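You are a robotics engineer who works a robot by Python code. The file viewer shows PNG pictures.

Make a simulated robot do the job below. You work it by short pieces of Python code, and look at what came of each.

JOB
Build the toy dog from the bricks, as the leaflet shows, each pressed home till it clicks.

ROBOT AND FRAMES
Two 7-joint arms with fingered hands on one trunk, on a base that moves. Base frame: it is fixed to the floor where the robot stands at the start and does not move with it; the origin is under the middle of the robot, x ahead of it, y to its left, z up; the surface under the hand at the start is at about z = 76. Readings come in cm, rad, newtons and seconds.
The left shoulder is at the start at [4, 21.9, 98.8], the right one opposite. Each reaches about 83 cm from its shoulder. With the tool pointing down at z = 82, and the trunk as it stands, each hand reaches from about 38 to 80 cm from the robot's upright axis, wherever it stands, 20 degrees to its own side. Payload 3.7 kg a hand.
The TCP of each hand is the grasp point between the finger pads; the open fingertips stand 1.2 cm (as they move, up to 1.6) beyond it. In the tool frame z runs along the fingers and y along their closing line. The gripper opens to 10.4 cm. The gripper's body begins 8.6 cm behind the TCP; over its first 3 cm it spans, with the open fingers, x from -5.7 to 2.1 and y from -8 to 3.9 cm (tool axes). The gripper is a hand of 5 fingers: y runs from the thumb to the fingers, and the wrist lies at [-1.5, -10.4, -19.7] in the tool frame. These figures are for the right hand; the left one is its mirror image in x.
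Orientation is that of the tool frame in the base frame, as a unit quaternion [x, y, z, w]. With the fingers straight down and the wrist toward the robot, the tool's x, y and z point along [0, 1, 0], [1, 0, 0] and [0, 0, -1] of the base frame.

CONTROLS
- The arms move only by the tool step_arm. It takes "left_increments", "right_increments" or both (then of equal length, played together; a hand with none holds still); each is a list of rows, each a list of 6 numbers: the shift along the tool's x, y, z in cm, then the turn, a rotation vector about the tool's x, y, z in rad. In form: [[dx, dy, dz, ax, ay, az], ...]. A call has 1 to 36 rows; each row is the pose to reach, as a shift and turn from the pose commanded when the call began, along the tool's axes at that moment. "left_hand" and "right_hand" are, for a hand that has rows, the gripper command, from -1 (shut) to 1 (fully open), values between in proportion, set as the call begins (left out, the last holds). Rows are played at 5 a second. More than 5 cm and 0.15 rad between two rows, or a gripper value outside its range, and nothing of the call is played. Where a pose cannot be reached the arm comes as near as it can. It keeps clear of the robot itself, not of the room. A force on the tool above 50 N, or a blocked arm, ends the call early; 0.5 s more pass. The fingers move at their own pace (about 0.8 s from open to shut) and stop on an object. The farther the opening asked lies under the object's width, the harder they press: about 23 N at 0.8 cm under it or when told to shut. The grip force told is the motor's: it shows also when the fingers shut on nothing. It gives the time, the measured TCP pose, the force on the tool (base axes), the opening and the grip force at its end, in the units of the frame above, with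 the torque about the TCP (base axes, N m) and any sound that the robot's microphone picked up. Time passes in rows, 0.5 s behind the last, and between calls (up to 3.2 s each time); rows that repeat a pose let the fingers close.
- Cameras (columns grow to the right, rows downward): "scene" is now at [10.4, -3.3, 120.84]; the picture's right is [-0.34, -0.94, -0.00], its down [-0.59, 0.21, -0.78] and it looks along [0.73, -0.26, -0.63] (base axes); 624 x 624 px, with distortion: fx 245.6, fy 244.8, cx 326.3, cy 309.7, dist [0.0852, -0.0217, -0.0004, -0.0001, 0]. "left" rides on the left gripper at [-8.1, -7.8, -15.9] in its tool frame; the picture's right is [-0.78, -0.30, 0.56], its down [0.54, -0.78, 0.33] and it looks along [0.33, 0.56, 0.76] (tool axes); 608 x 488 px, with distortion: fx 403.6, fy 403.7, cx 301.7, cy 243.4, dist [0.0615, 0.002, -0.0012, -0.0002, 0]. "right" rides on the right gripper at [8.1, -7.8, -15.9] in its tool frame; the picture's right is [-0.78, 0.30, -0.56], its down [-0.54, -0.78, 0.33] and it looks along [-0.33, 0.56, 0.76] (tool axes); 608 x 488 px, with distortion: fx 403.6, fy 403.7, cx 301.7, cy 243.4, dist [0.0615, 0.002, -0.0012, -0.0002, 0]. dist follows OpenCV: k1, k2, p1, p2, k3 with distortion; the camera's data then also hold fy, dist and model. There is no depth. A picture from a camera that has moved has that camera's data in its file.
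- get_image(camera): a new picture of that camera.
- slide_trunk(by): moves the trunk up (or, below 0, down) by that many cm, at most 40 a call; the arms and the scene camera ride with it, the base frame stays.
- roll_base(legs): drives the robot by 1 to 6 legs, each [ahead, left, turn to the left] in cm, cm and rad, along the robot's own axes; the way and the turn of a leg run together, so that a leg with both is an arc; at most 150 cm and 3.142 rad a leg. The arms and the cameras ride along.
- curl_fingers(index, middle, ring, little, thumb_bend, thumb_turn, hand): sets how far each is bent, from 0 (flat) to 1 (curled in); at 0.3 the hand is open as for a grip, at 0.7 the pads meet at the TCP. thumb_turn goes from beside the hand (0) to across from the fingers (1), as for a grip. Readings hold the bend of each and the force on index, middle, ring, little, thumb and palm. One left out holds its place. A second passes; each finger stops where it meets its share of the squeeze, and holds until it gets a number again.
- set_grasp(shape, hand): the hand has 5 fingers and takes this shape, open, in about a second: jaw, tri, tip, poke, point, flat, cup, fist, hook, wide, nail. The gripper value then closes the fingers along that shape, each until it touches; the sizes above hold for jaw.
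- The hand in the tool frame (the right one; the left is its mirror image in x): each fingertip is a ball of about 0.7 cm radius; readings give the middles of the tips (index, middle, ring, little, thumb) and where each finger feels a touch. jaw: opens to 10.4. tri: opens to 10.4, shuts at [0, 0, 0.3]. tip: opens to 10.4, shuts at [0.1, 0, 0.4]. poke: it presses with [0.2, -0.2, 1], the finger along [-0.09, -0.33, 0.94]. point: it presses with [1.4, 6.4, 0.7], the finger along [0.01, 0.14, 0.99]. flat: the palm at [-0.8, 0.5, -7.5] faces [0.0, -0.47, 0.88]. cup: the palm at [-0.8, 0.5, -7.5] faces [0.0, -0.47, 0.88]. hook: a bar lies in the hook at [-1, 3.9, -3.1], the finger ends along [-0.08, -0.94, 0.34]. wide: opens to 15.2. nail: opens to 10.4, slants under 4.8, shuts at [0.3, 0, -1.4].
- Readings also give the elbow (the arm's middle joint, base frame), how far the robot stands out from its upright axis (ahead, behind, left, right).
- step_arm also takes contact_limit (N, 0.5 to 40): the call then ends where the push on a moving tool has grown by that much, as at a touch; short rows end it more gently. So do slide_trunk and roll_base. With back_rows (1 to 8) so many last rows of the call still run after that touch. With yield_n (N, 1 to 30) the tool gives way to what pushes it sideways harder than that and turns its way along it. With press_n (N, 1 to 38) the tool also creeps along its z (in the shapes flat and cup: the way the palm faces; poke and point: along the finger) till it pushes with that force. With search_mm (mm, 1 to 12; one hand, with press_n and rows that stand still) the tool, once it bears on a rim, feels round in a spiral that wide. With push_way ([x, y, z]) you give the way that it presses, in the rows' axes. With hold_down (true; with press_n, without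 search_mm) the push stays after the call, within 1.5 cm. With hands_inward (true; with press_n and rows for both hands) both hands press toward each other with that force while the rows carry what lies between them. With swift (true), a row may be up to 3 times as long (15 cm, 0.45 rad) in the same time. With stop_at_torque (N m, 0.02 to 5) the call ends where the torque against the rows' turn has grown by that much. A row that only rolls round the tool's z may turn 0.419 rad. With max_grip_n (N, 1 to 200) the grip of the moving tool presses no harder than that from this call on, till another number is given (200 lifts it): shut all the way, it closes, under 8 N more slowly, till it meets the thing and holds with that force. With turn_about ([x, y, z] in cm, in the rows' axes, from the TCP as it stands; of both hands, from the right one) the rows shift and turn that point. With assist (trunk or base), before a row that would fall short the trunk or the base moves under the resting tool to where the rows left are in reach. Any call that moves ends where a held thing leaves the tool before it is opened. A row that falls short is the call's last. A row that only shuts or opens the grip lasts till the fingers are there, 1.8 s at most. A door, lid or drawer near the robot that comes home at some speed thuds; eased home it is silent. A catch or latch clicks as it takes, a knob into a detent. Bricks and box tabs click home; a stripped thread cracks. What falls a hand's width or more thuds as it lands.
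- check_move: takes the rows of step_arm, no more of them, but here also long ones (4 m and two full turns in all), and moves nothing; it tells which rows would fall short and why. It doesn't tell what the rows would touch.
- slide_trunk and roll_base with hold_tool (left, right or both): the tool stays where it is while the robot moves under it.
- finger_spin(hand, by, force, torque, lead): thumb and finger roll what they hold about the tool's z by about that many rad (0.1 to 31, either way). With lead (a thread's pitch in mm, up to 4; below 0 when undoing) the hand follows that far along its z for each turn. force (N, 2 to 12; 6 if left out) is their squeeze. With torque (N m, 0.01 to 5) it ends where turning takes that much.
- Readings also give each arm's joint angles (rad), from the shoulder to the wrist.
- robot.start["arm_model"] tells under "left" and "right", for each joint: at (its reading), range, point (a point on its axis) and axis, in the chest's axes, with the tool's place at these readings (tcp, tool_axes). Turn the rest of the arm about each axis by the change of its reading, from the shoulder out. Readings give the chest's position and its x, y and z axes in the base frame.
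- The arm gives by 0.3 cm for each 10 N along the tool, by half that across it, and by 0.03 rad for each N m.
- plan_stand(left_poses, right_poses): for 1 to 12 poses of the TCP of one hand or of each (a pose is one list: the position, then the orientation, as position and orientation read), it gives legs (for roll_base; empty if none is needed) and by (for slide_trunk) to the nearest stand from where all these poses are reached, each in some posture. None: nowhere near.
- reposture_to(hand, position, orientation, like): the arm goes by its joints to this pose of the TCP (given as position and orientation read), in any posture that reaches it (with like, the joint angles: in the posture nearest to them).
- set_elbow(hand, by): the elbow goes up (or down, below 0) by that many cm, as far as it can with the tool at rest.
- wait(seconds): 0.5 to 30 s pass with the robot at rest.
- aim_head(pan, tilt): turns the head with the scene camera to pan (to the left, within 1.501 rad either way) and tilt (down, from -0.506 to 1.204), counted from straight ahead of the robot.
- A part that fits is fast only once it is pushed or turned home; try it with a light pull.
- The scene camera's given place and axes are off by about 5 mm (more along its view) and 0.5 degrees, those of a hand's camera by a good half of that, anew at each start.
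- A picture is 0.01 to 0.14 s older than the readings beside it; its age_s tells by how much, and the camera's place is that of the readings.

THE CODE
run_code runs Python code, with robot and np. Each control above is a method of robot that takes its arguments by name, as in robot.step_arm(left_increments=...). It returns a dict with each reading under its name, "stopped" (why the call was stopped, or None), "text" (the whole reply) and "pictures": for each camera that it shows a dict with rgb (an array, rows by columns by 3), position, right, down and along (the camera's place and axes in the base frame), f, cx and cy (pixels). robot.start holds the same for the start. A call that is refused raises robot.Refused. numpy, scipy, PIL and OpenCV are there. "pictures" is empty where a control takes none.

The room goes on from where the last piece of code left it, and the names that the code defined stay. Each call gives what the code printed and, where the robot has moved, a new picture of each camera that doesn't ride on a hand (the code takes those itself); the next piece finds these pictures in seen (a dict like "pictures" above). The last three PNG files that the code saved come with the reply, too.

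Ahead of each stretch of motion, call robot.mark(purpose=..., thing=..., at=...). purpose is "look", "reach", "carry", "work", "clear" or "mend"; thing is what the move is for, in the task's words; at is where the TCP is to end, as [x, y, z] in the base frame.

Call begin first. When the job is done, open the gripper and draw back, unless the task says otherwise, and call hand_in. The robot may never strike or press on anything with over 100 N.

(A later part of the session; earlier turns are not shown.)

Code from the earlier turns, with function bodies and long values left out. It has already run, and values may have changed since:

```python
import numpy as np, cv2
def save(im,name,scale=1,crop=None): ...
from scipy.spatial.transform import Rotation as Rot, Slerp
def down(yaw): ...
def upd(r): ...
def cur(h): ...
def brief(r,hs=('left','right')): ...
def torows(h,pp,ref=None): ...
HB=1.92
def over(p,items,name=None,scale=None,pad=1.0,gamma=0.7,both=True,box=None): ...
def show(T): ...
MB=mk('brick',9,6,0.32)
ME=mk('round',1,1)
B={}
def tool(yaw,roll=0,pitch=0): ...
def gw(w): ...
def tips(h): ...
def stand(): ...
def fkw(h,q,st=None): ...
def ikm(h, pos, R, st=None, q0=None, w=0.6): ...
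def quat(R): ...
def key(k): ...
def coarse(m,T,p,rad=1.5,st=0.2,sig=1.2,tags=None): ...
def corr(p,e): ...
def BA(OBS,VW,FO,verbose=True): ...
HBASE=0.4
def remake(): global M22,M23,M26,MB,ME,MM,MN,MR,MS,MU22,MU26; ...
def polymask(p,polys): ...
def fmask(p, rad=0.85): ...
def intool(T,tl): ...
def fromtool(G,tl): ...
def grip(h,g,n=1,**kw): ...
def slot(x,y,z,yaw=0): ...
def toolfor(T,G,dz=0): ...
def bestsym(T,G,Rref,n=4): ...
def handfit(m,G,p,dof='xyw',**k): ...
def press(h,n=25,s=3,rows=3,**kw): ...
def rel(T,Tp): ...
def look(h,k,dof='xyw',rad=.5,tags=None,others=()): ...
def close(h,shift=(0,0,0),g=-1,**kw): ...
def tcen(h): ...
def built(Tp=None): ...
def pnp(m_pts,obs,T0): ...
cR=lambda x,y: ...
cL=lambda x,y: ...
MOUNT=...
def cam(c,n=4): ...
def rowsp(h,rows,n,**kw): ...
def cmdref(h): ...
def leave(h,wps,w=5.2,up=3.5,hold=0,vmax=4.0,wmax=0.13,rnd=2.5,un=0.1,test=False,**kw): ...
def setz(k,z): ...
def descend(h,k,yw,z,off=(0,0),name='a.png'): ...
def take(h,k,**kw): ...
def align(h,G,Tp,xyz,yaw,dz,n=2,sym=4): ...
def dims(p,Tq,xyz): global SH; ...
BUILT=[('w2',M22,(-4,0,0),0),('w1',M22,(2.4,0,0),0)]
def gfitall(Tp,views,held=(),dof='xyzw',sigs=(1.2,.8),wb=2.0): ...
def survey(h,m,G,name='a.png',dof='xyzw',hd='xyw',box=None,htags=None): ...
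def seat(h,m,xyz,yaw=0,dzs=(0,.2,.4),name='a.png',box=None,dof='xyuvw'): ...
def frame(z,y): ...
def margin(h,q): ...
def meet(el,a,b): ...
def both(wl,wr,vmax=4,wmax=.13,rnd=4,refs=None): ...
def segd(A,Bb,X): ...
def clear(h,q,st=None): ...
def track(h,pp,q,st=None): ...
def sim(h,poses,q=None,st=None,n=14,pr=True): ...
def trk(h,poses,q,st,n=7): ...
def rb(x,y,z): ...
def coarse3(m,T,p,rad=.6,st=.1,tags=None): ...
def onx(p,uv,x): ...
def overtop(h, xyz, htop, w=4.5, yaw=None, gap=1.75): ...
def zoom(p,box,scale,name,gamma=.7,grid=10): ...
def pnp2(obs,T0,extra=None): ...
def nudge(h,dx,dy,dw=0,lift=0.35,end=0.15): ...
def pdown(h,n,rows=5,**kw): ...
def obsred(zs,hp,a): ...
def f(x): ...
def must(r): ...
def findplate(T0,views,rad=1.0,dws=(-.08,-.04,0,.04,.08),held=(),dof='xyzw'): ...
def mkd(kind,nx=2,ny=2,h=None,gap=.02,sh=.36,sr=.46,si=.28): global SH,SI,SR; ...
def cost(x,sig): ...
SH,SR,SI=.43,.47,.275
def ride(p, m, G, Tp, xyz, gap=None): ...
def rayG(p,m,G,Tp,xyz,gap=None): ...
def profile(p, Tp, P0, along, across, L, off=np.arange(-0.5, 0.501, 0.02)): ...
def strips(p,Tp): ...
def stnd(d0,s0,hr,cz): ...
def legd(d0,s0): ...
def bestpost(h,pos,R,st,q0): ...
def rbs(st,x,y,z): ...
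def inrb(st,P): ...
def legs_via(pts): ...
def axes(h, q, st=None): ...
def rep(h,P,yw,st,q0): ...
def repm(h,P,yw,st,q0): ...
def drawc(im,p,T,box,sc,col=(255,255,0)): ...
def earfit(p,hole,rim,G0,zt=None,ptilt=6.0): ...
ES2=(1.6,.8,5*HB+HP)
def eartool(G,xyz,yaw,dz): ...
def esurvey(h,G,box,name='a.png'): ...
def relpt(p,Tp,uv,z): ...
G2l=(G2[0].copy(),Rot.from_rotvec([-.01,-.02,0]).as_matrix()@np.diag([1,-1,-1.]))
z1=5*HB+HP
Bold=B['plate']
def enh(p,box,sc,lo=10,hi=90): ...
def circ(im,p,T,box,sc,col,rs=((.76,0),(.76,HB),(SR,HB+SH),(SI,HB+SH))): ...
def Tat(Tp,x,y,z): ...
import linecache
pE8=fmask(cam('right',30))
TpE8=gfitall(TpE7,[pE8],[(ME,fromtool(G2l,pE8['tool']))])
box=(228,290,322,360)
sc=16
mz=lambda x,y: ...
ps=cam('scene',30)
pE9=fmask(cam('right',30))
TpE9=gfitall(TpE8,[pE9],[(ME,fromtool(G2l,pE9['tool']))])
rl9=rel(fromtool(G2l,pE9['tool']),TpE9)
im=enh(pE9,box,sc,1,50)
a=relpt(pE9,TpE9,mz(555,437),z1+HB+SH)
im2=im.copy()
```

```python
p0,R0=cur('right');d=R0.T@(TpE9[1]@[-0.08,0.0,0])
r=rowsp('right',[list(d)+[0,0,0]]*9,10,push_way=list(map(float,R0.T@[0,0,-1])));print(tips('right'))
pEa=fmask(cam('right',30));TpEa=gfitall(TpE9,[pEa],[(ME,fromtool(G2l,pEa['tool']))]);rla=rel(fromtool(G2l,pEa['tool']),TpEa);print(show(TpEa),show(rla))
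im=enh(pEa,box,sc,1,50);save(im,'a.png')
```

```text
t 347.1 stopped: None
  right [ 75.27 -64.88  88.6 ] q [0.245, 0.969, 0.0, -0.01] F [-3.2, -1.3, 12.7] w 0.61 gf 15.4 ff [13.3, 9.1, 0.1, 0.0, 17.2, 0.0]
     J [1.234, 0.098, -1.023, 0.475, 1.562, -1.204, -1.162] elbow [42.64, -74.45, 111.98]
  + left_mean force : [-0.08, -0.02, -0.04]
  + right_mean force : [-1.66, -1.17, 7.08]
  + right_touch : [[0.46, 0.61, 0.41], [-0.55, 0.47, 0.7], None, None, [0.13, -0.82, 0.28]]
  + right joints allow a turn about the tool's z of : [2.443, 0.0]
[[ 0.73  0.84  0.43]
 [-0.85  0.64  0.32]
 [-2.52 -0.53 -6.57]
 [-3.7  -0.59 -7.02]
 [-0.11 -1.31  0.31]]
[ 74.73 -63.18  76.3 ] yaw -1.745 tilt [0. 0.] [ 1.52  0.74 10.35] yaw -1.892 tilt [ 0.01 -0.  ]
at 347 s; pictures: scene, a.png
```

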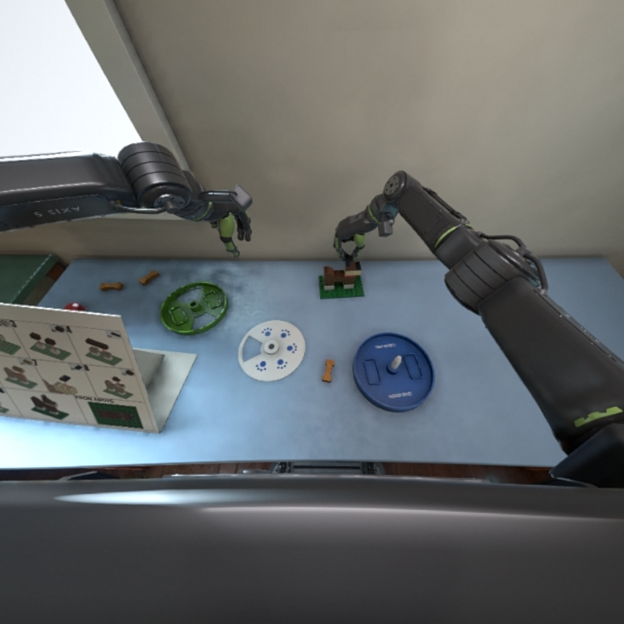

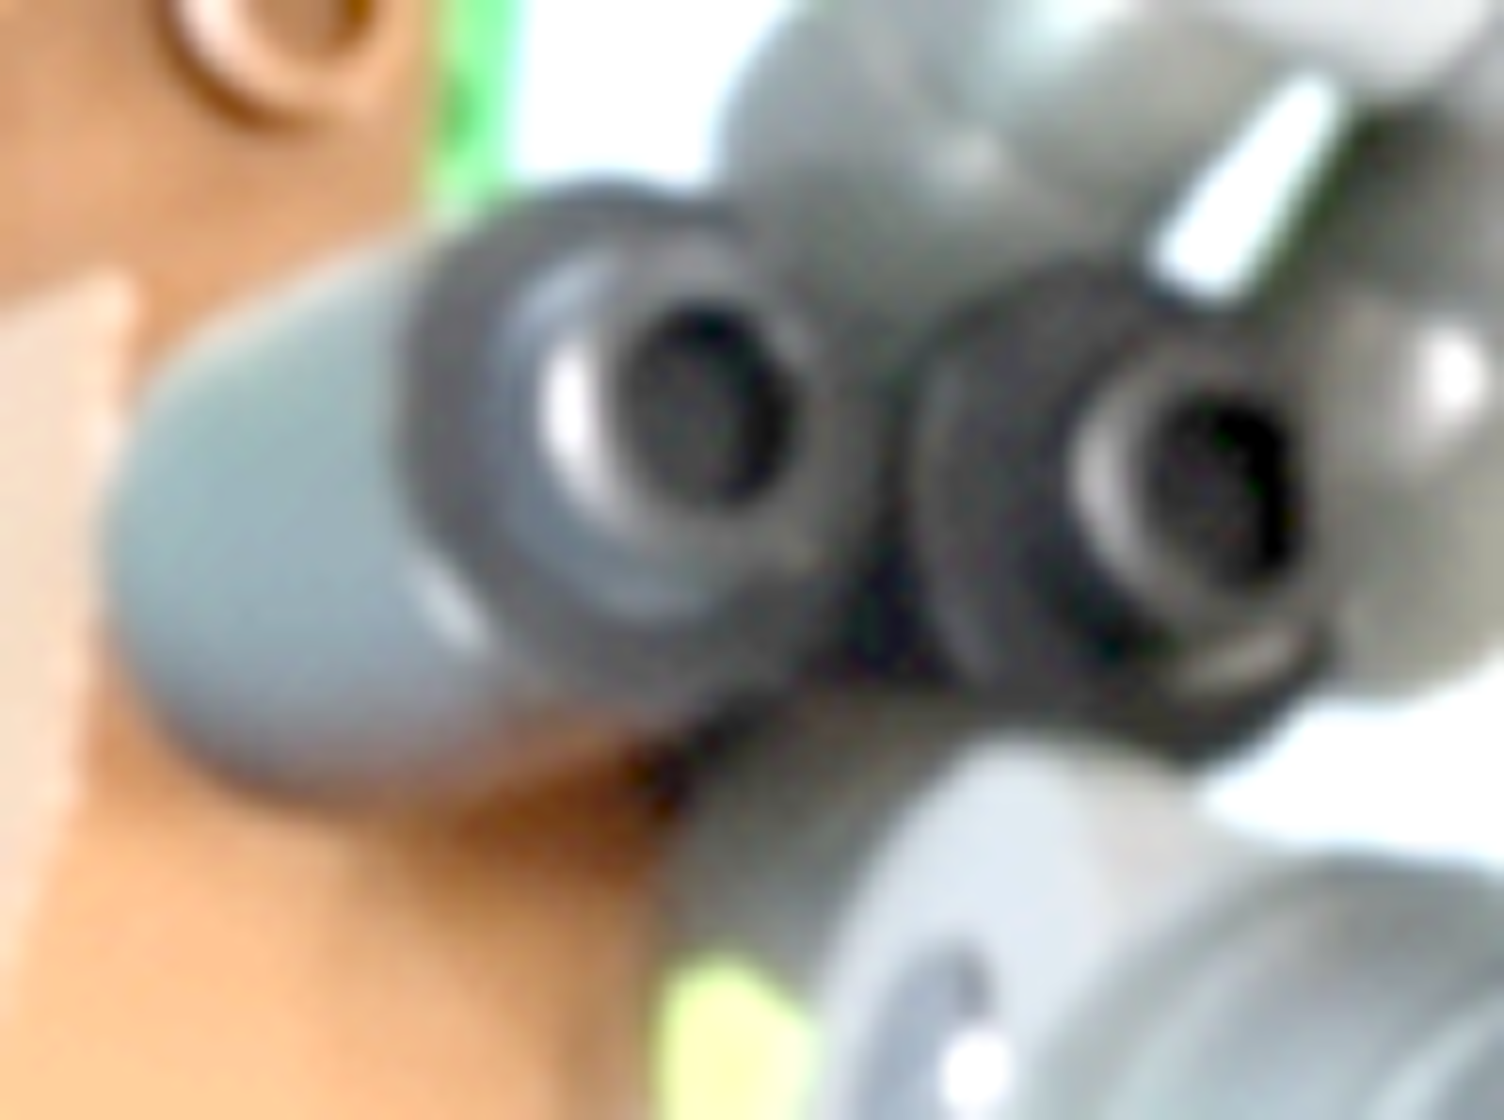

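```python
print([k for k in r if k.startswith('hear') or 'sound' in k], r['text'][-200:])
a=relpt(pEa,TpEa,mz(705,410),z1+HB+SH);print('first',a)
for zz in (10.24,10.35,10.45):
    b=relpt(pEa,TpEa,mz(1222,490),zz+HB+SH);print(zz,b-a)
im2=im.copy();circ(im2,pEa,Tat(TpEa,a[0],a[1],z1),box,sc,(255,255,0),rs=((.72,0),(.72,HB),(SI,HB+SH)));circ(im2,pEa,Tat(TpEa,a[0],a[1]+1.6,z1),box,sc,(255,0,0),rs=((.72,0),(.72,HB),(SI,HB+SH)));save(im2,'b.png')
tp=np.array(tips('right'));W=tp@pEa['tool'][1].T+pEa['tool'][0];print((W-TpEa[0])@TpEa[1]-[0,0,HBASE])
```

```text
[] 58]
stands out: [70.0, 30.6, 52.8, 30.7]
chest position: [15.91, -42.93, 121.32]
chest axes: [[0.9654, -0.2606, -0.0017], [0.2606, 0.9654, -0.0007], [0.0018, 0.0003, 1.0]]
head pan, tilt: [0.0, 0.981]
first [ 1.55 -0.77 12.99]
10.24 [-0.05  1.66  0.  ]
10.35 [-0.02  1.59  0.11]
10.45 [0.01 1.53 0.21]
[[ 0.55  0.39 11.48]
 [ 1.24  1.83 11.56]
 [ 2.88  3.18 18.42]
 [ 3.31  4.29 18.85]
 [ 2.85  0.51 11.59]]
at 347 s; pictures: b.png
```

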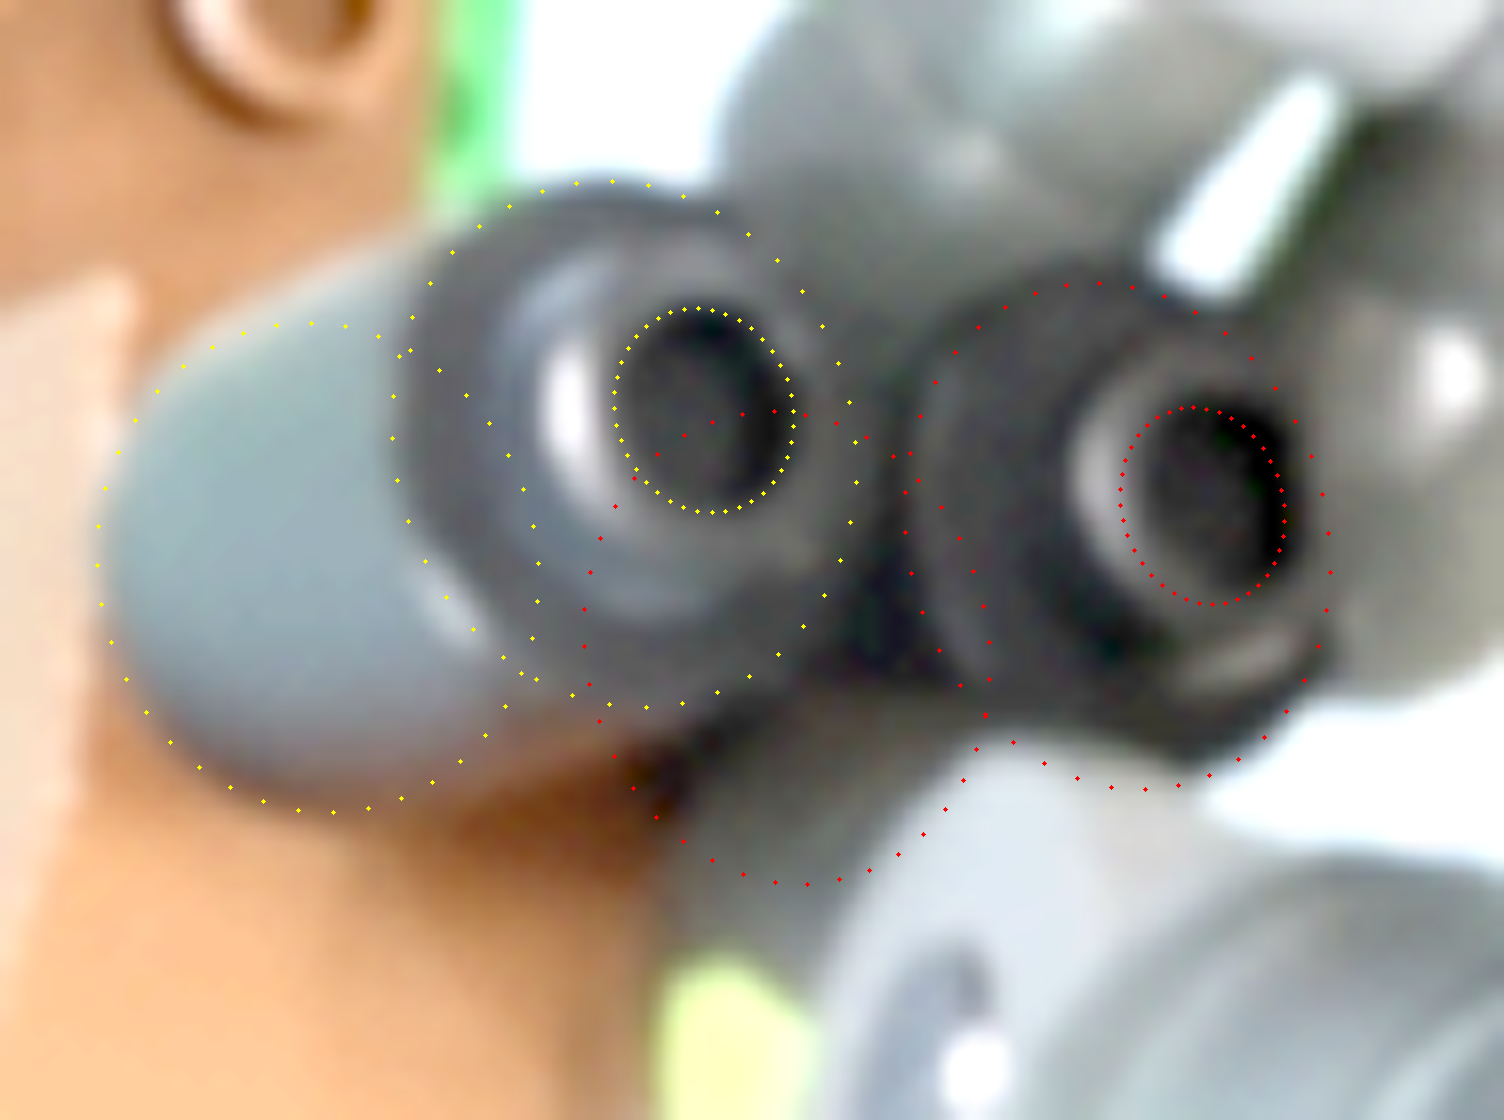

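```python
p0,R0=cur('right');d=R0.T@(TpEa[1]@[0.05,-0.09,0])
r=rowsp('right',[list(d)+[0,0,0]]*7,15.5,push_way=list(map(float,R0.T@[0,0,-1])));print(tips('right'))
pEb=fmask(cam('right',30));TpEb=gfitall(TpEa,[pEb],[(ME,fromtool(G2l,pEb['tool']))]);rlb=rel(fromtool(G2l,pEb['tool']),TpEb);print(show(TpEb),show(rlb))
im=enh(pEb,box,sc,1,50);save(im,'a.png')
```

```text
t 348.7 stopped: None
  right [ 75.26 -64.88  88.56] q [0.246, 0.969, 0.001, -0.008] F [-1.2, -1.2, 16.5] w 0.6 gf 14.5 ff [13.3, 11.8, 0.1, 0.0, 17.4, 0.0]
     J [1.229, 0.103, -1.021, 0.482, 1.562, -1.199, -1.162] elbow [42.52, -74.54, 111.81]
  + left_mean force : [-0.04, 0.0, -0.24]
  + right_mean force : [-1.34, -1.59, 14.33]
  + right_touch : [[0.47, 0.6, 0.4], [-0.51, 0.39, 0.82], None, None, [0.06, -0.92, 0.27]]
  + right joints allow a turn about the tool's z of : [2.443, 0.0]
  + heard : click
[[ 0.73  0.84  0.43]
 [-0.85  0.64  0.32]
 [-2.52 -0.53 -6.57]
 [-3.7  -0.59 -7.02]
 [-0.11 -1.31  0.31]]
[ 74.67 -63.24  76.44] yaw -1.746 tilt [0. 0.] [ 1.45  0.79 10.17] yaw -1.892 tilt [ 0.01 -0.01]
at 349 s; pictures: scene, a.png
```

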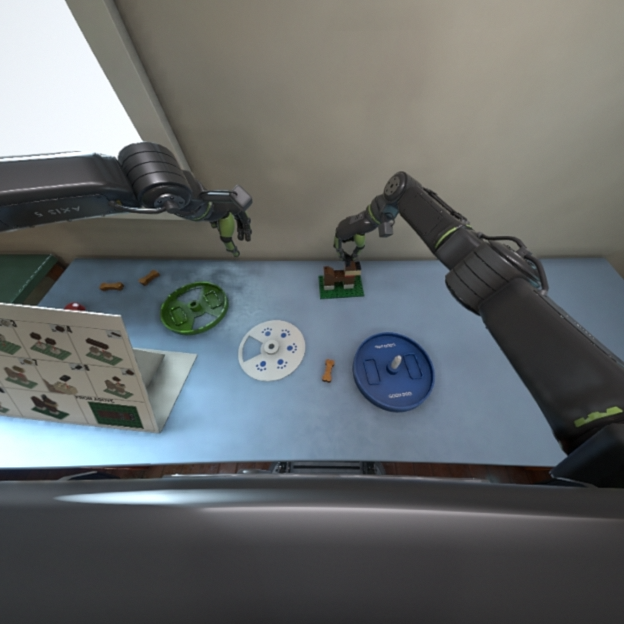

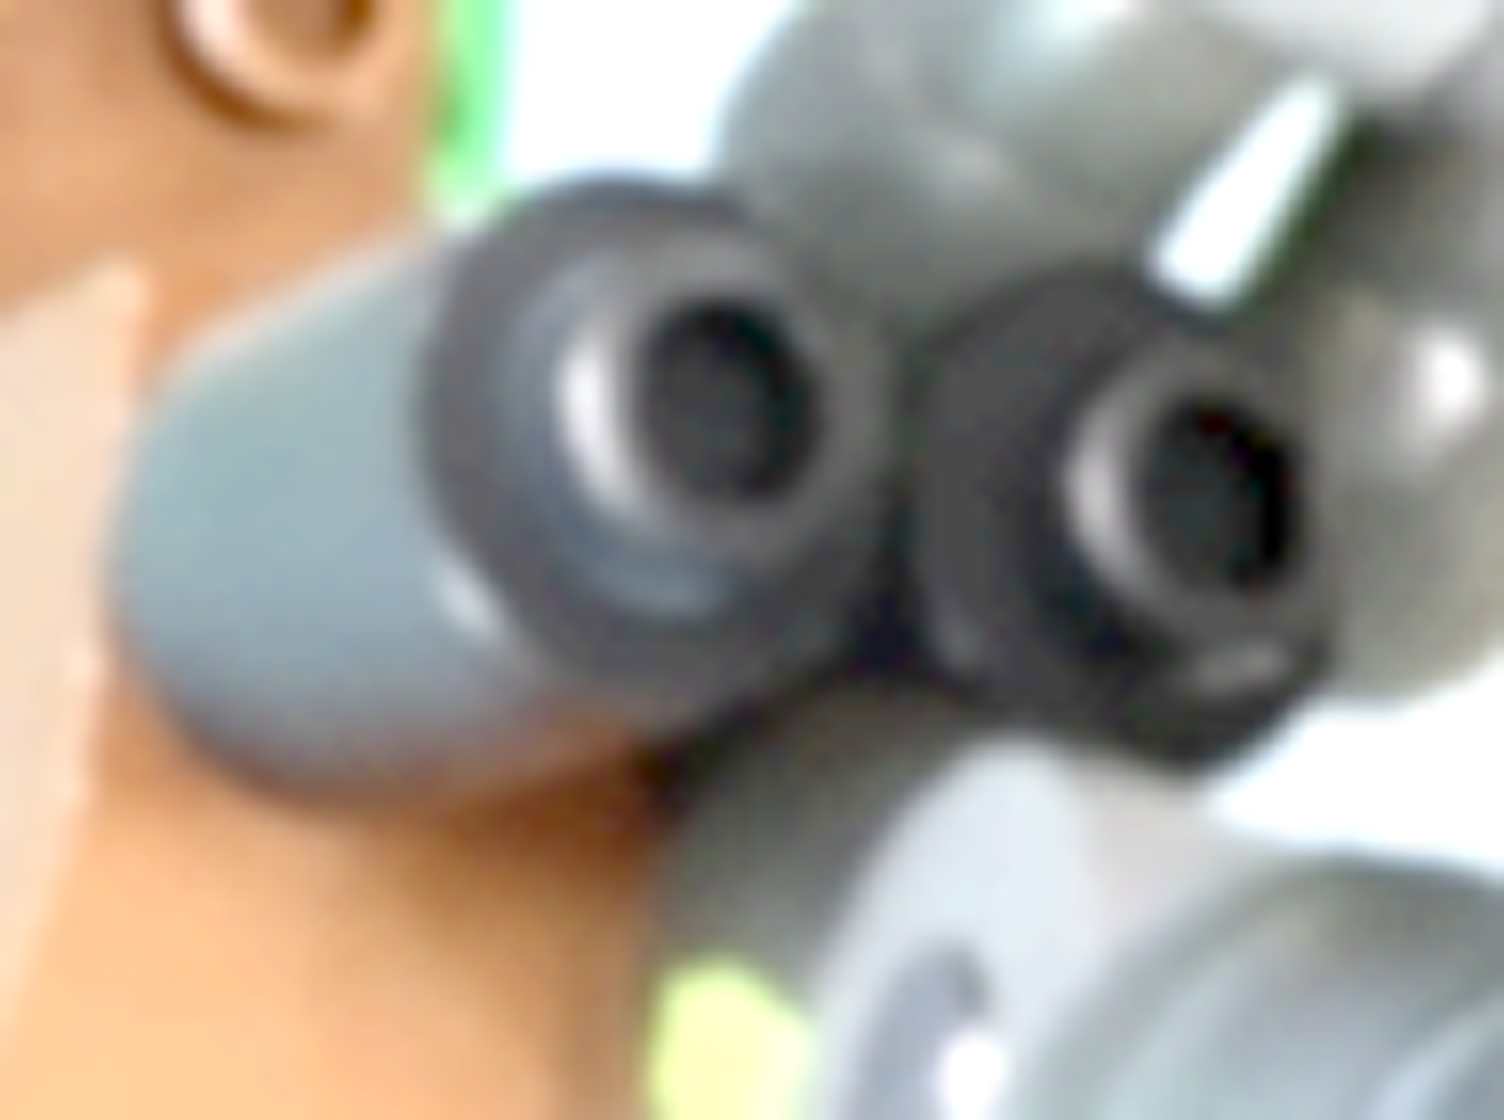

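```python
BUILT.append(('e1',ME,ES2,0))
p0,R0=cur('right');Pe=p0+TpEb[1]@[3,-6,0]+[0,0,13];Re=down(1.0)
robot.mark(purpose='clear',thing='second black ear',at=[float(x) for x in Pe])
r=must(upd(robot.step_arm(right_increments=torows('right',[(p0+[0,0,.6],R0),(p0+[0,0,1.05],R0)]))));brief(r,['right'])
p0,R0=cur('right')
sim('right',[(p0,R0),(p0+[0,0,5.5],down(1.07)),(Pe,Re)])
leave('right',[(Pe,Re)],w=3.4,up=5.5,hold=2,un=.15,test=True)
```

```text
t 349.4 stopped: None
  right [ 75.14 -64.85  88.58] q [0.246, 0.969, -0.001, -0.011] F [0.7, -1.3, 2.9] w 0.55 gf 15.3 ff [12.6, 10.6, 0.0, 0.0, 14.2, 0.0]
     J [1.222, 0.124, -1.025, 0.536, 1.55, -1.204, -1.124] elbow [42.07, -75.29, 111.49]
  + right_touch : [[0.57, 0.56, 0.42], [-0.52, 0.51, 0.76], None, None, [0.14, -0.78, 0.32]]
  + right joints allow a turn about the tool's z of : [2.443, 0.0]
right err 0.00 margin 0.56 clear leaflet/table/peg [49.84 14.17 18.79] q [ 1.25  0.5  -1.    1.29  1.53 -1.33 -0.6 ] elbow [ 58.64 -72.52 113.47]
every row is in reach
right fingertips at the last pose, as now bent (base frame): [[68.6, -65.6, 101.1], [70.0, -66.7, 101.1], [70.7, -68.6, 108.1], [71.6, -69.3, 108.5], [68.1, -67.9, 101.2]]
at 349 s; pictures: scene
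```

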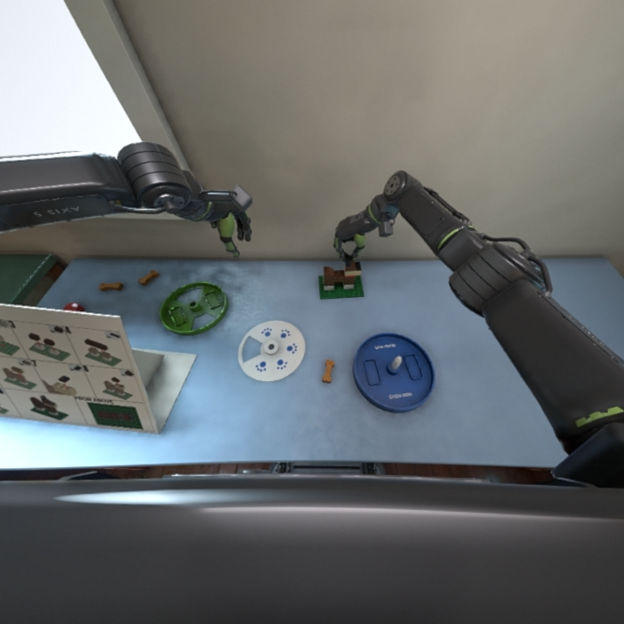

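```python
Pe=p0+TpEb[1]@[5,-4,0]+[0,0,17];Re=down(1.0)
robot.mark(purpose='clear',thing='second black ear',at=[float(x) for x in Pe])
sim('right',[(p0,R0),(p0+[0,0,5.5],down(1.07)),(Pe,Re)])
r=must(leave('right',[(Pe,Re)],w=3.6,up=5.5,hold=2,un=.15,max_grip_n=200))
pF=cam('right',16);save((((pF['rgb']/255.)**.6)*255).astype(np.uint8),'a.png')
ps=cam('scene',20);over(ps,[(MB,Bold)]+built(Bold),'b.png',scale=12,box=(312,248,374,302))
```

```text
right err 0.00 margin 0.57 clear leaflet/table/peg [49.98 14.4  18.88] q [ 1.34  0.47 -0.97  1.15  1.58 -1.41 -0.67] elbow [ 59.63 -71.74 116.1 ]
t 352.3 stopped: None
  right [ 70.34 -69.01 105.5 ] q [0.282, 0.959, -0.002, 0.001] F [0.4, 0.3, 1.0] w 3.58 gf 0.0 ff [0.0, 0.0, 0.1, 0.0, 0.0, 0.1]
     J [1.351, 0.449, -0.97, 1.133, 1.562, -1.419, -0.674] elbow [38.69, -84.68, 116.28]
  + right joints allow a turn about the tool's z of : [2.967, -0.698]
  + heard : pop
b.png box 312 248 374 302 scale 12
at 352 s; pictures: scene, a.png, b.png
```

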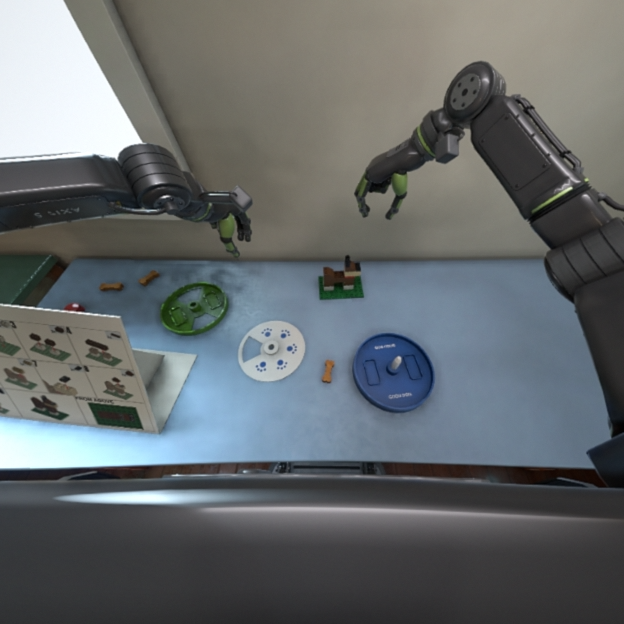

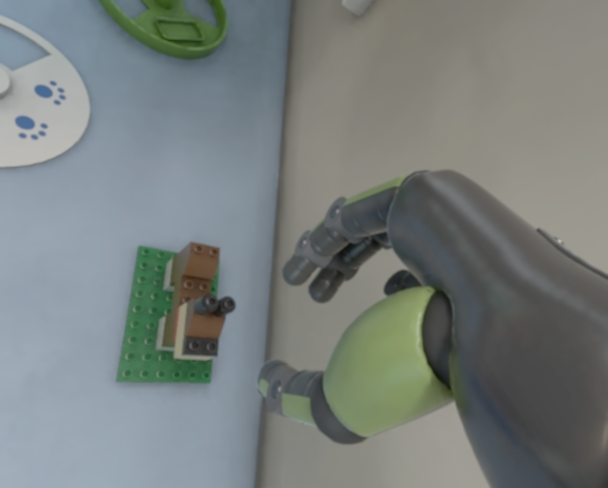

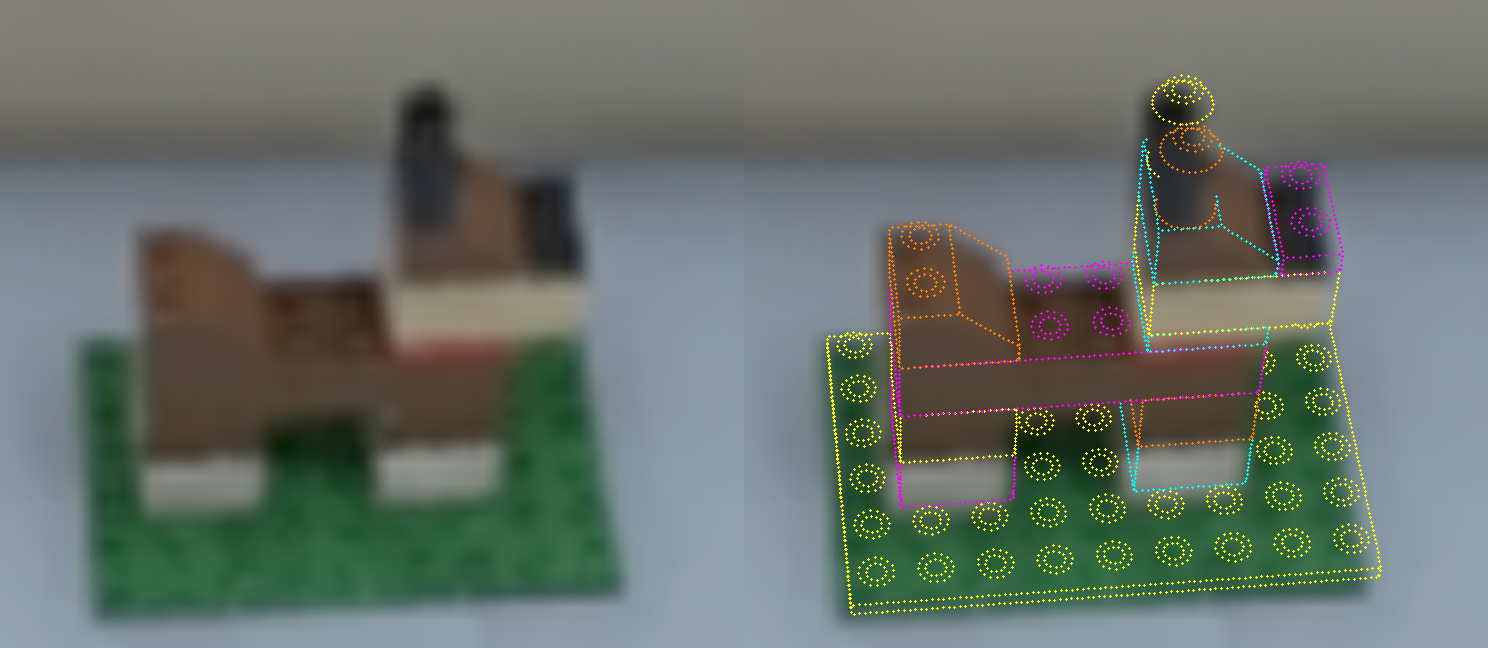

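```python
pF=fmask(cam('right',40));TpF=findplate(B['plate'],[pF],rad=.6,dws=(0,));print(show(TpF))
o=over(pF,[(MB,TpF)]+built(TpF),'a.png',scale=7,box=(112,235,242,390),gamma=.5)
box=(185,280,245,335);sc=24
im=enh(pF,box,sc,1,70);save(im,'b.png')
im2=im.copy()
for y_,c_ in((-.8,(255,255,0)),(.8,(255,0,0))): circ(im2,pF,Tat(TpF,1.6,y_,z1),box,sc,c_,rs=((.72,0),(.72,HB),(SI,HB+SH)))
save(im2,'c.png')
```

```text
[ 74.54 -63.22  76.26] yaw -1.756 tilt [0. 0.]
a.png box 112 235 242 390 scale 7
at 352 s; pictures: a.png, b.png, c.png
```

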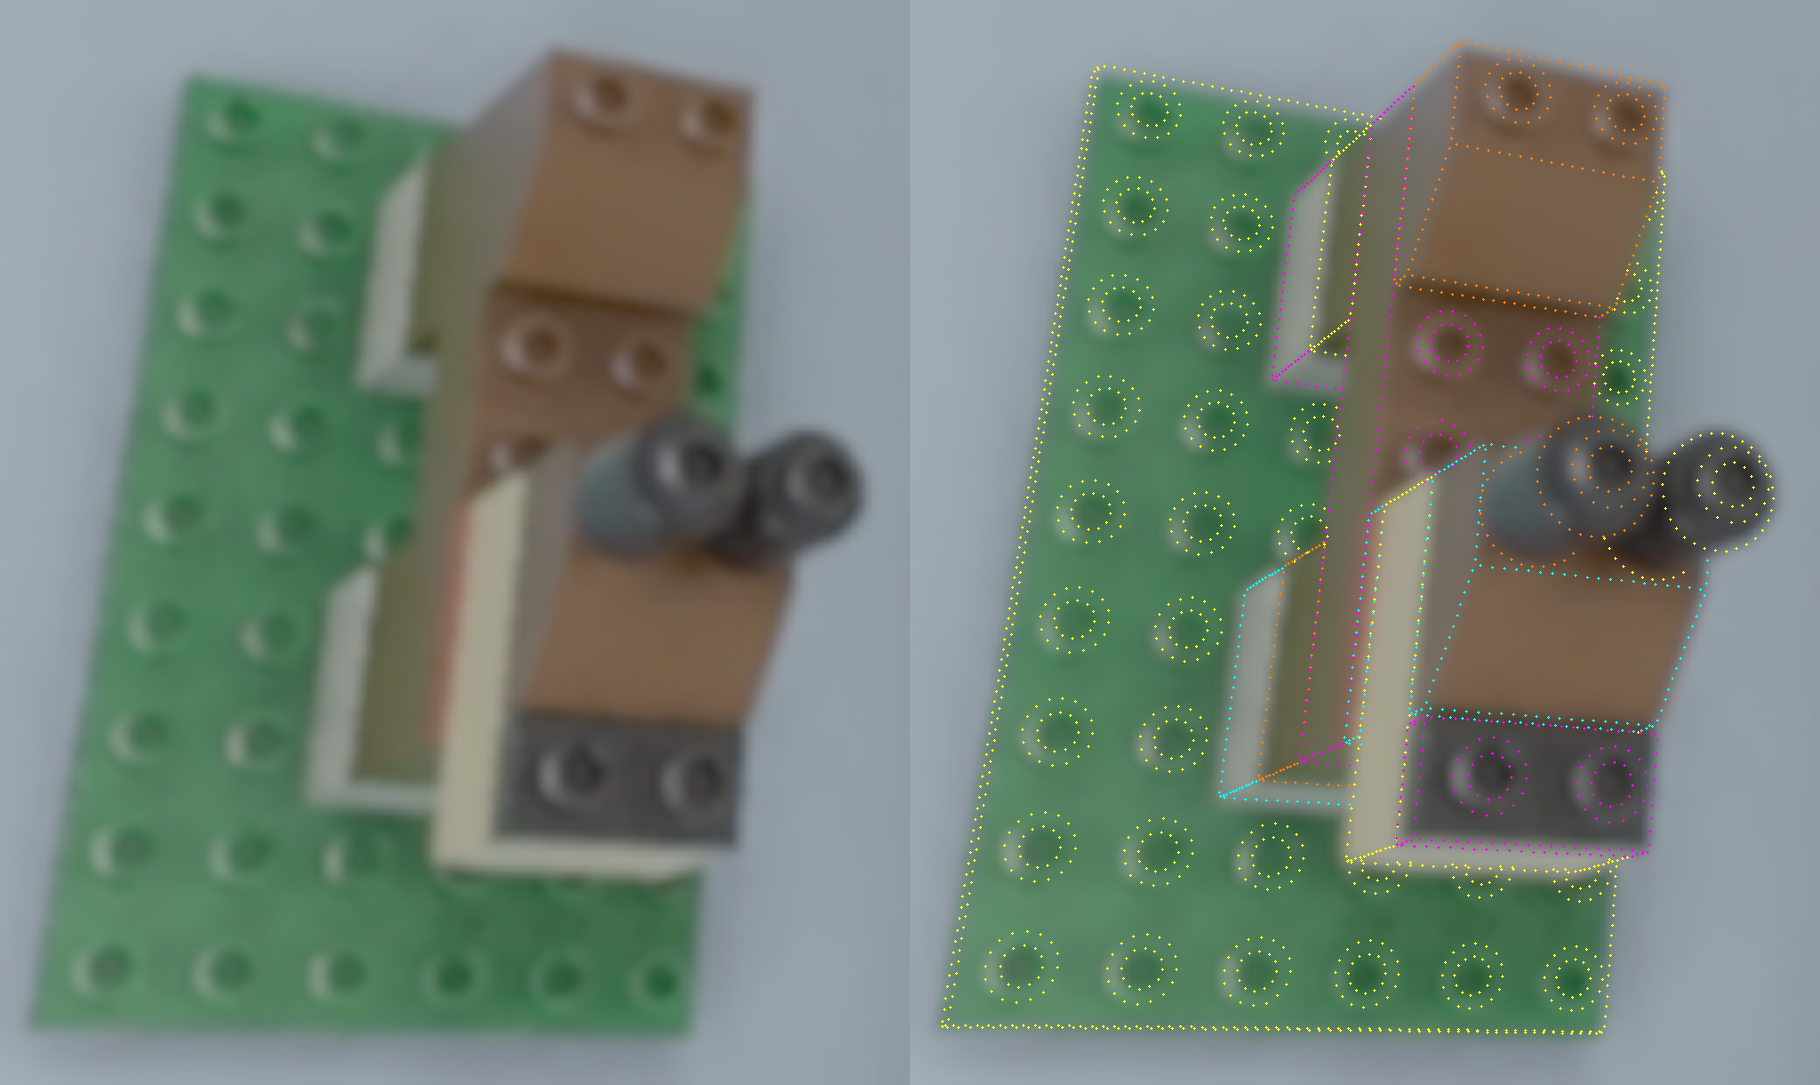

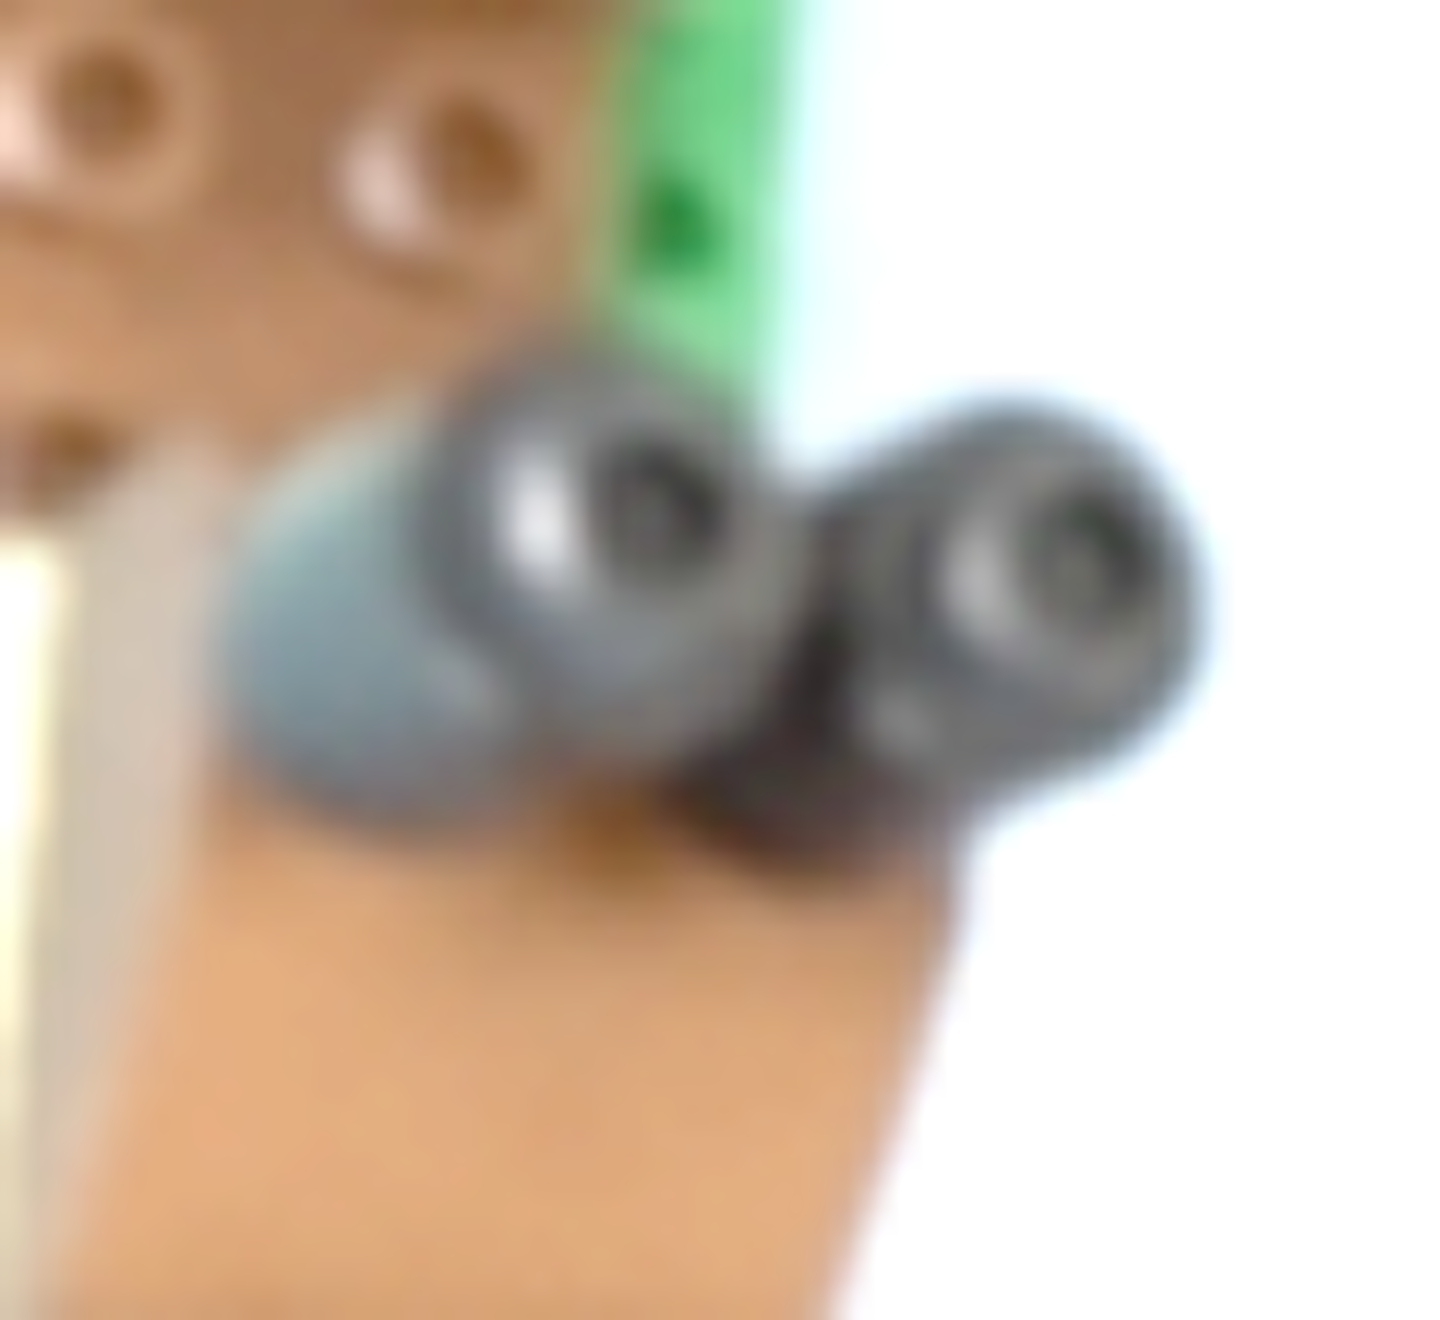

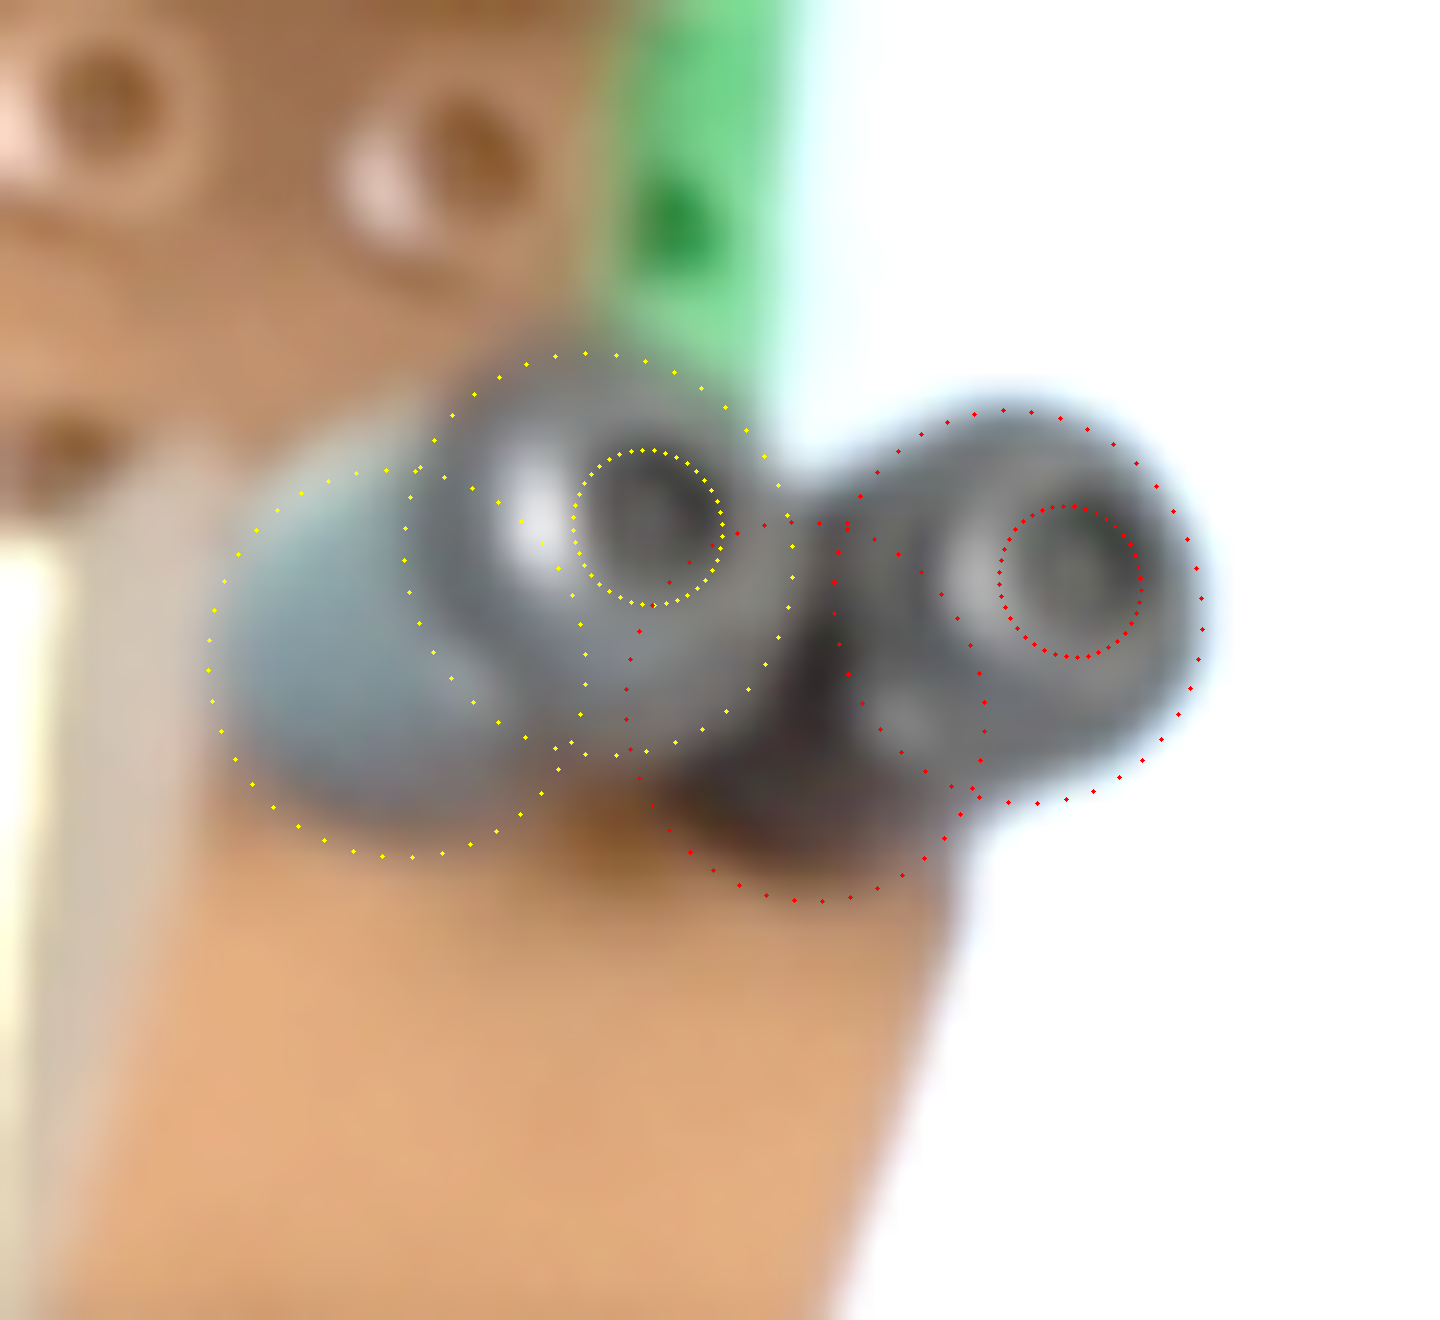

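```python
B['plate']=TpF
fd=np.array([-0.09,-0.33,0.94]);fd/=np.linalg.norm(fd);ft=np.array([.2,-.2,1.])
def pokepose(xy,yaw,dz):
    R=down(yaw);ax=R@fd;w_=np.cross(ax,[0,0,-1]);w_=w_/np.linalg.norm(w_)*np.arccos(-ax[2]);R=Rot.from_rotvec(w_).as_matrix()@R
    return slot(xy[0],xy[1],z1+HB+SH)[0]-R@ft+[0,0,dz],R
for yw in (1.0,0.7,0.4,0.1,-0.2):
    P,R=pokepose((1.6,.8),yw,1.5);print(yw,P,R@fd,'cam',(P+R@MOUNT['right'][0]-TpF[0])@TpF[1])
    sim('right',[cur('right'),(P+[0,0,4],R),(P-[0,0,1.5],R)])
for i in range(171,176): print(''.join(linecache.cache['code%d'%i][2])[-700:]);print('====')
```

```text
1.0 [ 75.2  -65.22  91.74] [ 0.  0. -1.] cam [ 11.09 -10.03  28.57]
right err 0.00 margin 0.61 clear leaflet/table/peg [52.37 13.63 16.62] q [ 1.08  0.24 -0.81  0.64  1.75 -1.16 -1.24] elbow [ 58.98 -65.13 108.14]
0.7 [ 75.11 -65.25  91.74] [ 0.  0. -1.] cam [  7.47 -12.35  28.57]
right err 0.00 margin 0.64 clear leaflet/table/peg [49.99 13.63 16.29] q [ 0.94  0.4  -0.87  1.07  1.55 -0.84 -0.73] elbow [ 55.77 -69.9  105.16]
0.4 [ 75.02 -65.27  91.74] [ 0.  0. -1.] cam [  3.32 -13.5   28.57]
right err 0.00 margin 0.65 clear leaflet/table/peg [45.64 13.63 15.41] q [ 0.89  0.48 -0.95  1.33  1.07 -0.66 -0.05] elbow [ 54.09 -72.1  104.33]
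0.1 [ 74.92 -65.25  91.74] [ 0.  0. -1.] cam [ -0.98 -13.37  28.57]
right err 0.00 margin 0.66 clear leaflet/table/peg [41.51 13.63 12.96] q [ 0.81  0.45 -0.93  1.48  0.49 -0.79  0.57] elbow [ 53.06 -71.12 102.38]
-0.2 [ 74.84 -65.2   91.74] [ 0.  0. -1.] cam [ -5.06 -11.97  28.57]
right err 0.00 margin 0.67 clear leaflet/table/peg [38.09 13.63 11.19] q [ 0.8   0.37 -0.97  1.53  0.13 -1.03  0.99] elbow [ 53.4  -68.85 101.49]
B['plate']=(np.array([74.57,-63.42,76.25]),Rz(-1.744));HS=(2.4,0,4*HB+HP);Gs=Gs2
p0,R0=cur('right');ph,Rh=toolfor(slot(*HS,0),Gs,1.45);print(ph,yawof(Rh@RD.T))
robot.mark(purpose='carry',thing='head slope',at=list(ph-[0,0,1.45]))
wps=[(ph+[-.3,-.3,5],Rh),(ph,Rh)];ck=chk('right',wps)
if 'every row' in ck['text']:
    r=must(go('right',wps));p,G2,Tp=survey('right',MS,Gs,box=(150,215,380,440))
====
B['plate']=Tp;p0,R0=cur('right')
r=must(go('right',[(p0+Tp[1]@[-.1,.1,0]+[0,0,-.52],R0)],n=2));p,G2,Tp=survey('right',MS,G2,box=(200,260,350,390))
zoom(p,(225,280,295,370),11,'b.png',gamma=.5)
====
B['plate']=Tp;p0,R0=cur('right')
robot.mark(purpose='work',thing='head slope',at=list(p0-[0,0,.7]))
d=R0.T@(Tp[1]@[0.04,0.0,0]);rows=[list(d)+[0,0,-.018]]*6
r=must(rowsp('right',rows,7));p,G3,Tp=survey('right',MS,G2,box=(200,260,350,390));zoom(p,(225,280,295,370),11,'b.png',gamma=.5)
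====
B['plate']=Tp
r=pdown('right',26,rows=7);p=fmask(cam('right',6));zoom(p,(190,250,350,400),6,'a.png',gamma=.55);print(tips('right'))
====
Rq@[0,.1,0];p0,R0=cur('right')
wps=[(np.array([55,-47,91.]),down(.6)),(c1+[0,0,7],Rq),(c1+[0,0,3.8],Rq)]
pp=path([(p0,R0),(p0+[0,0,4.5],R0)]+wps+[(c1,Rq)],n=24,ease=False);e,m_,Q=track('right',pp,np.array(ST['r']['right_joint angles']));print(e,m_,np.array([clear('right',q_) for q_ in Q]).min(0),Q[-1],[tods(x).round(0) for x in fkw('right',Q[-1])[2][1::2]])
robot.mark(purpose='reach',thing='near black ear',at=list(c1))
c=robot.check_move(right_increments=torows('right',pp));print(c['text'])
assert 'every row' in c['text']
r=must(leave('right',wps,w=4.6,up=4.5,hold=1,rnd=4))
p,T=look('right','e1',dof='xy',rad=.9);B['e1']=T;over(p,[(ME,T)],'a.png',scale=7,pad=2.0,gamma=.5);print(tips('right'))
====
at 352 s; pictures: none, as the robot has not moved
```

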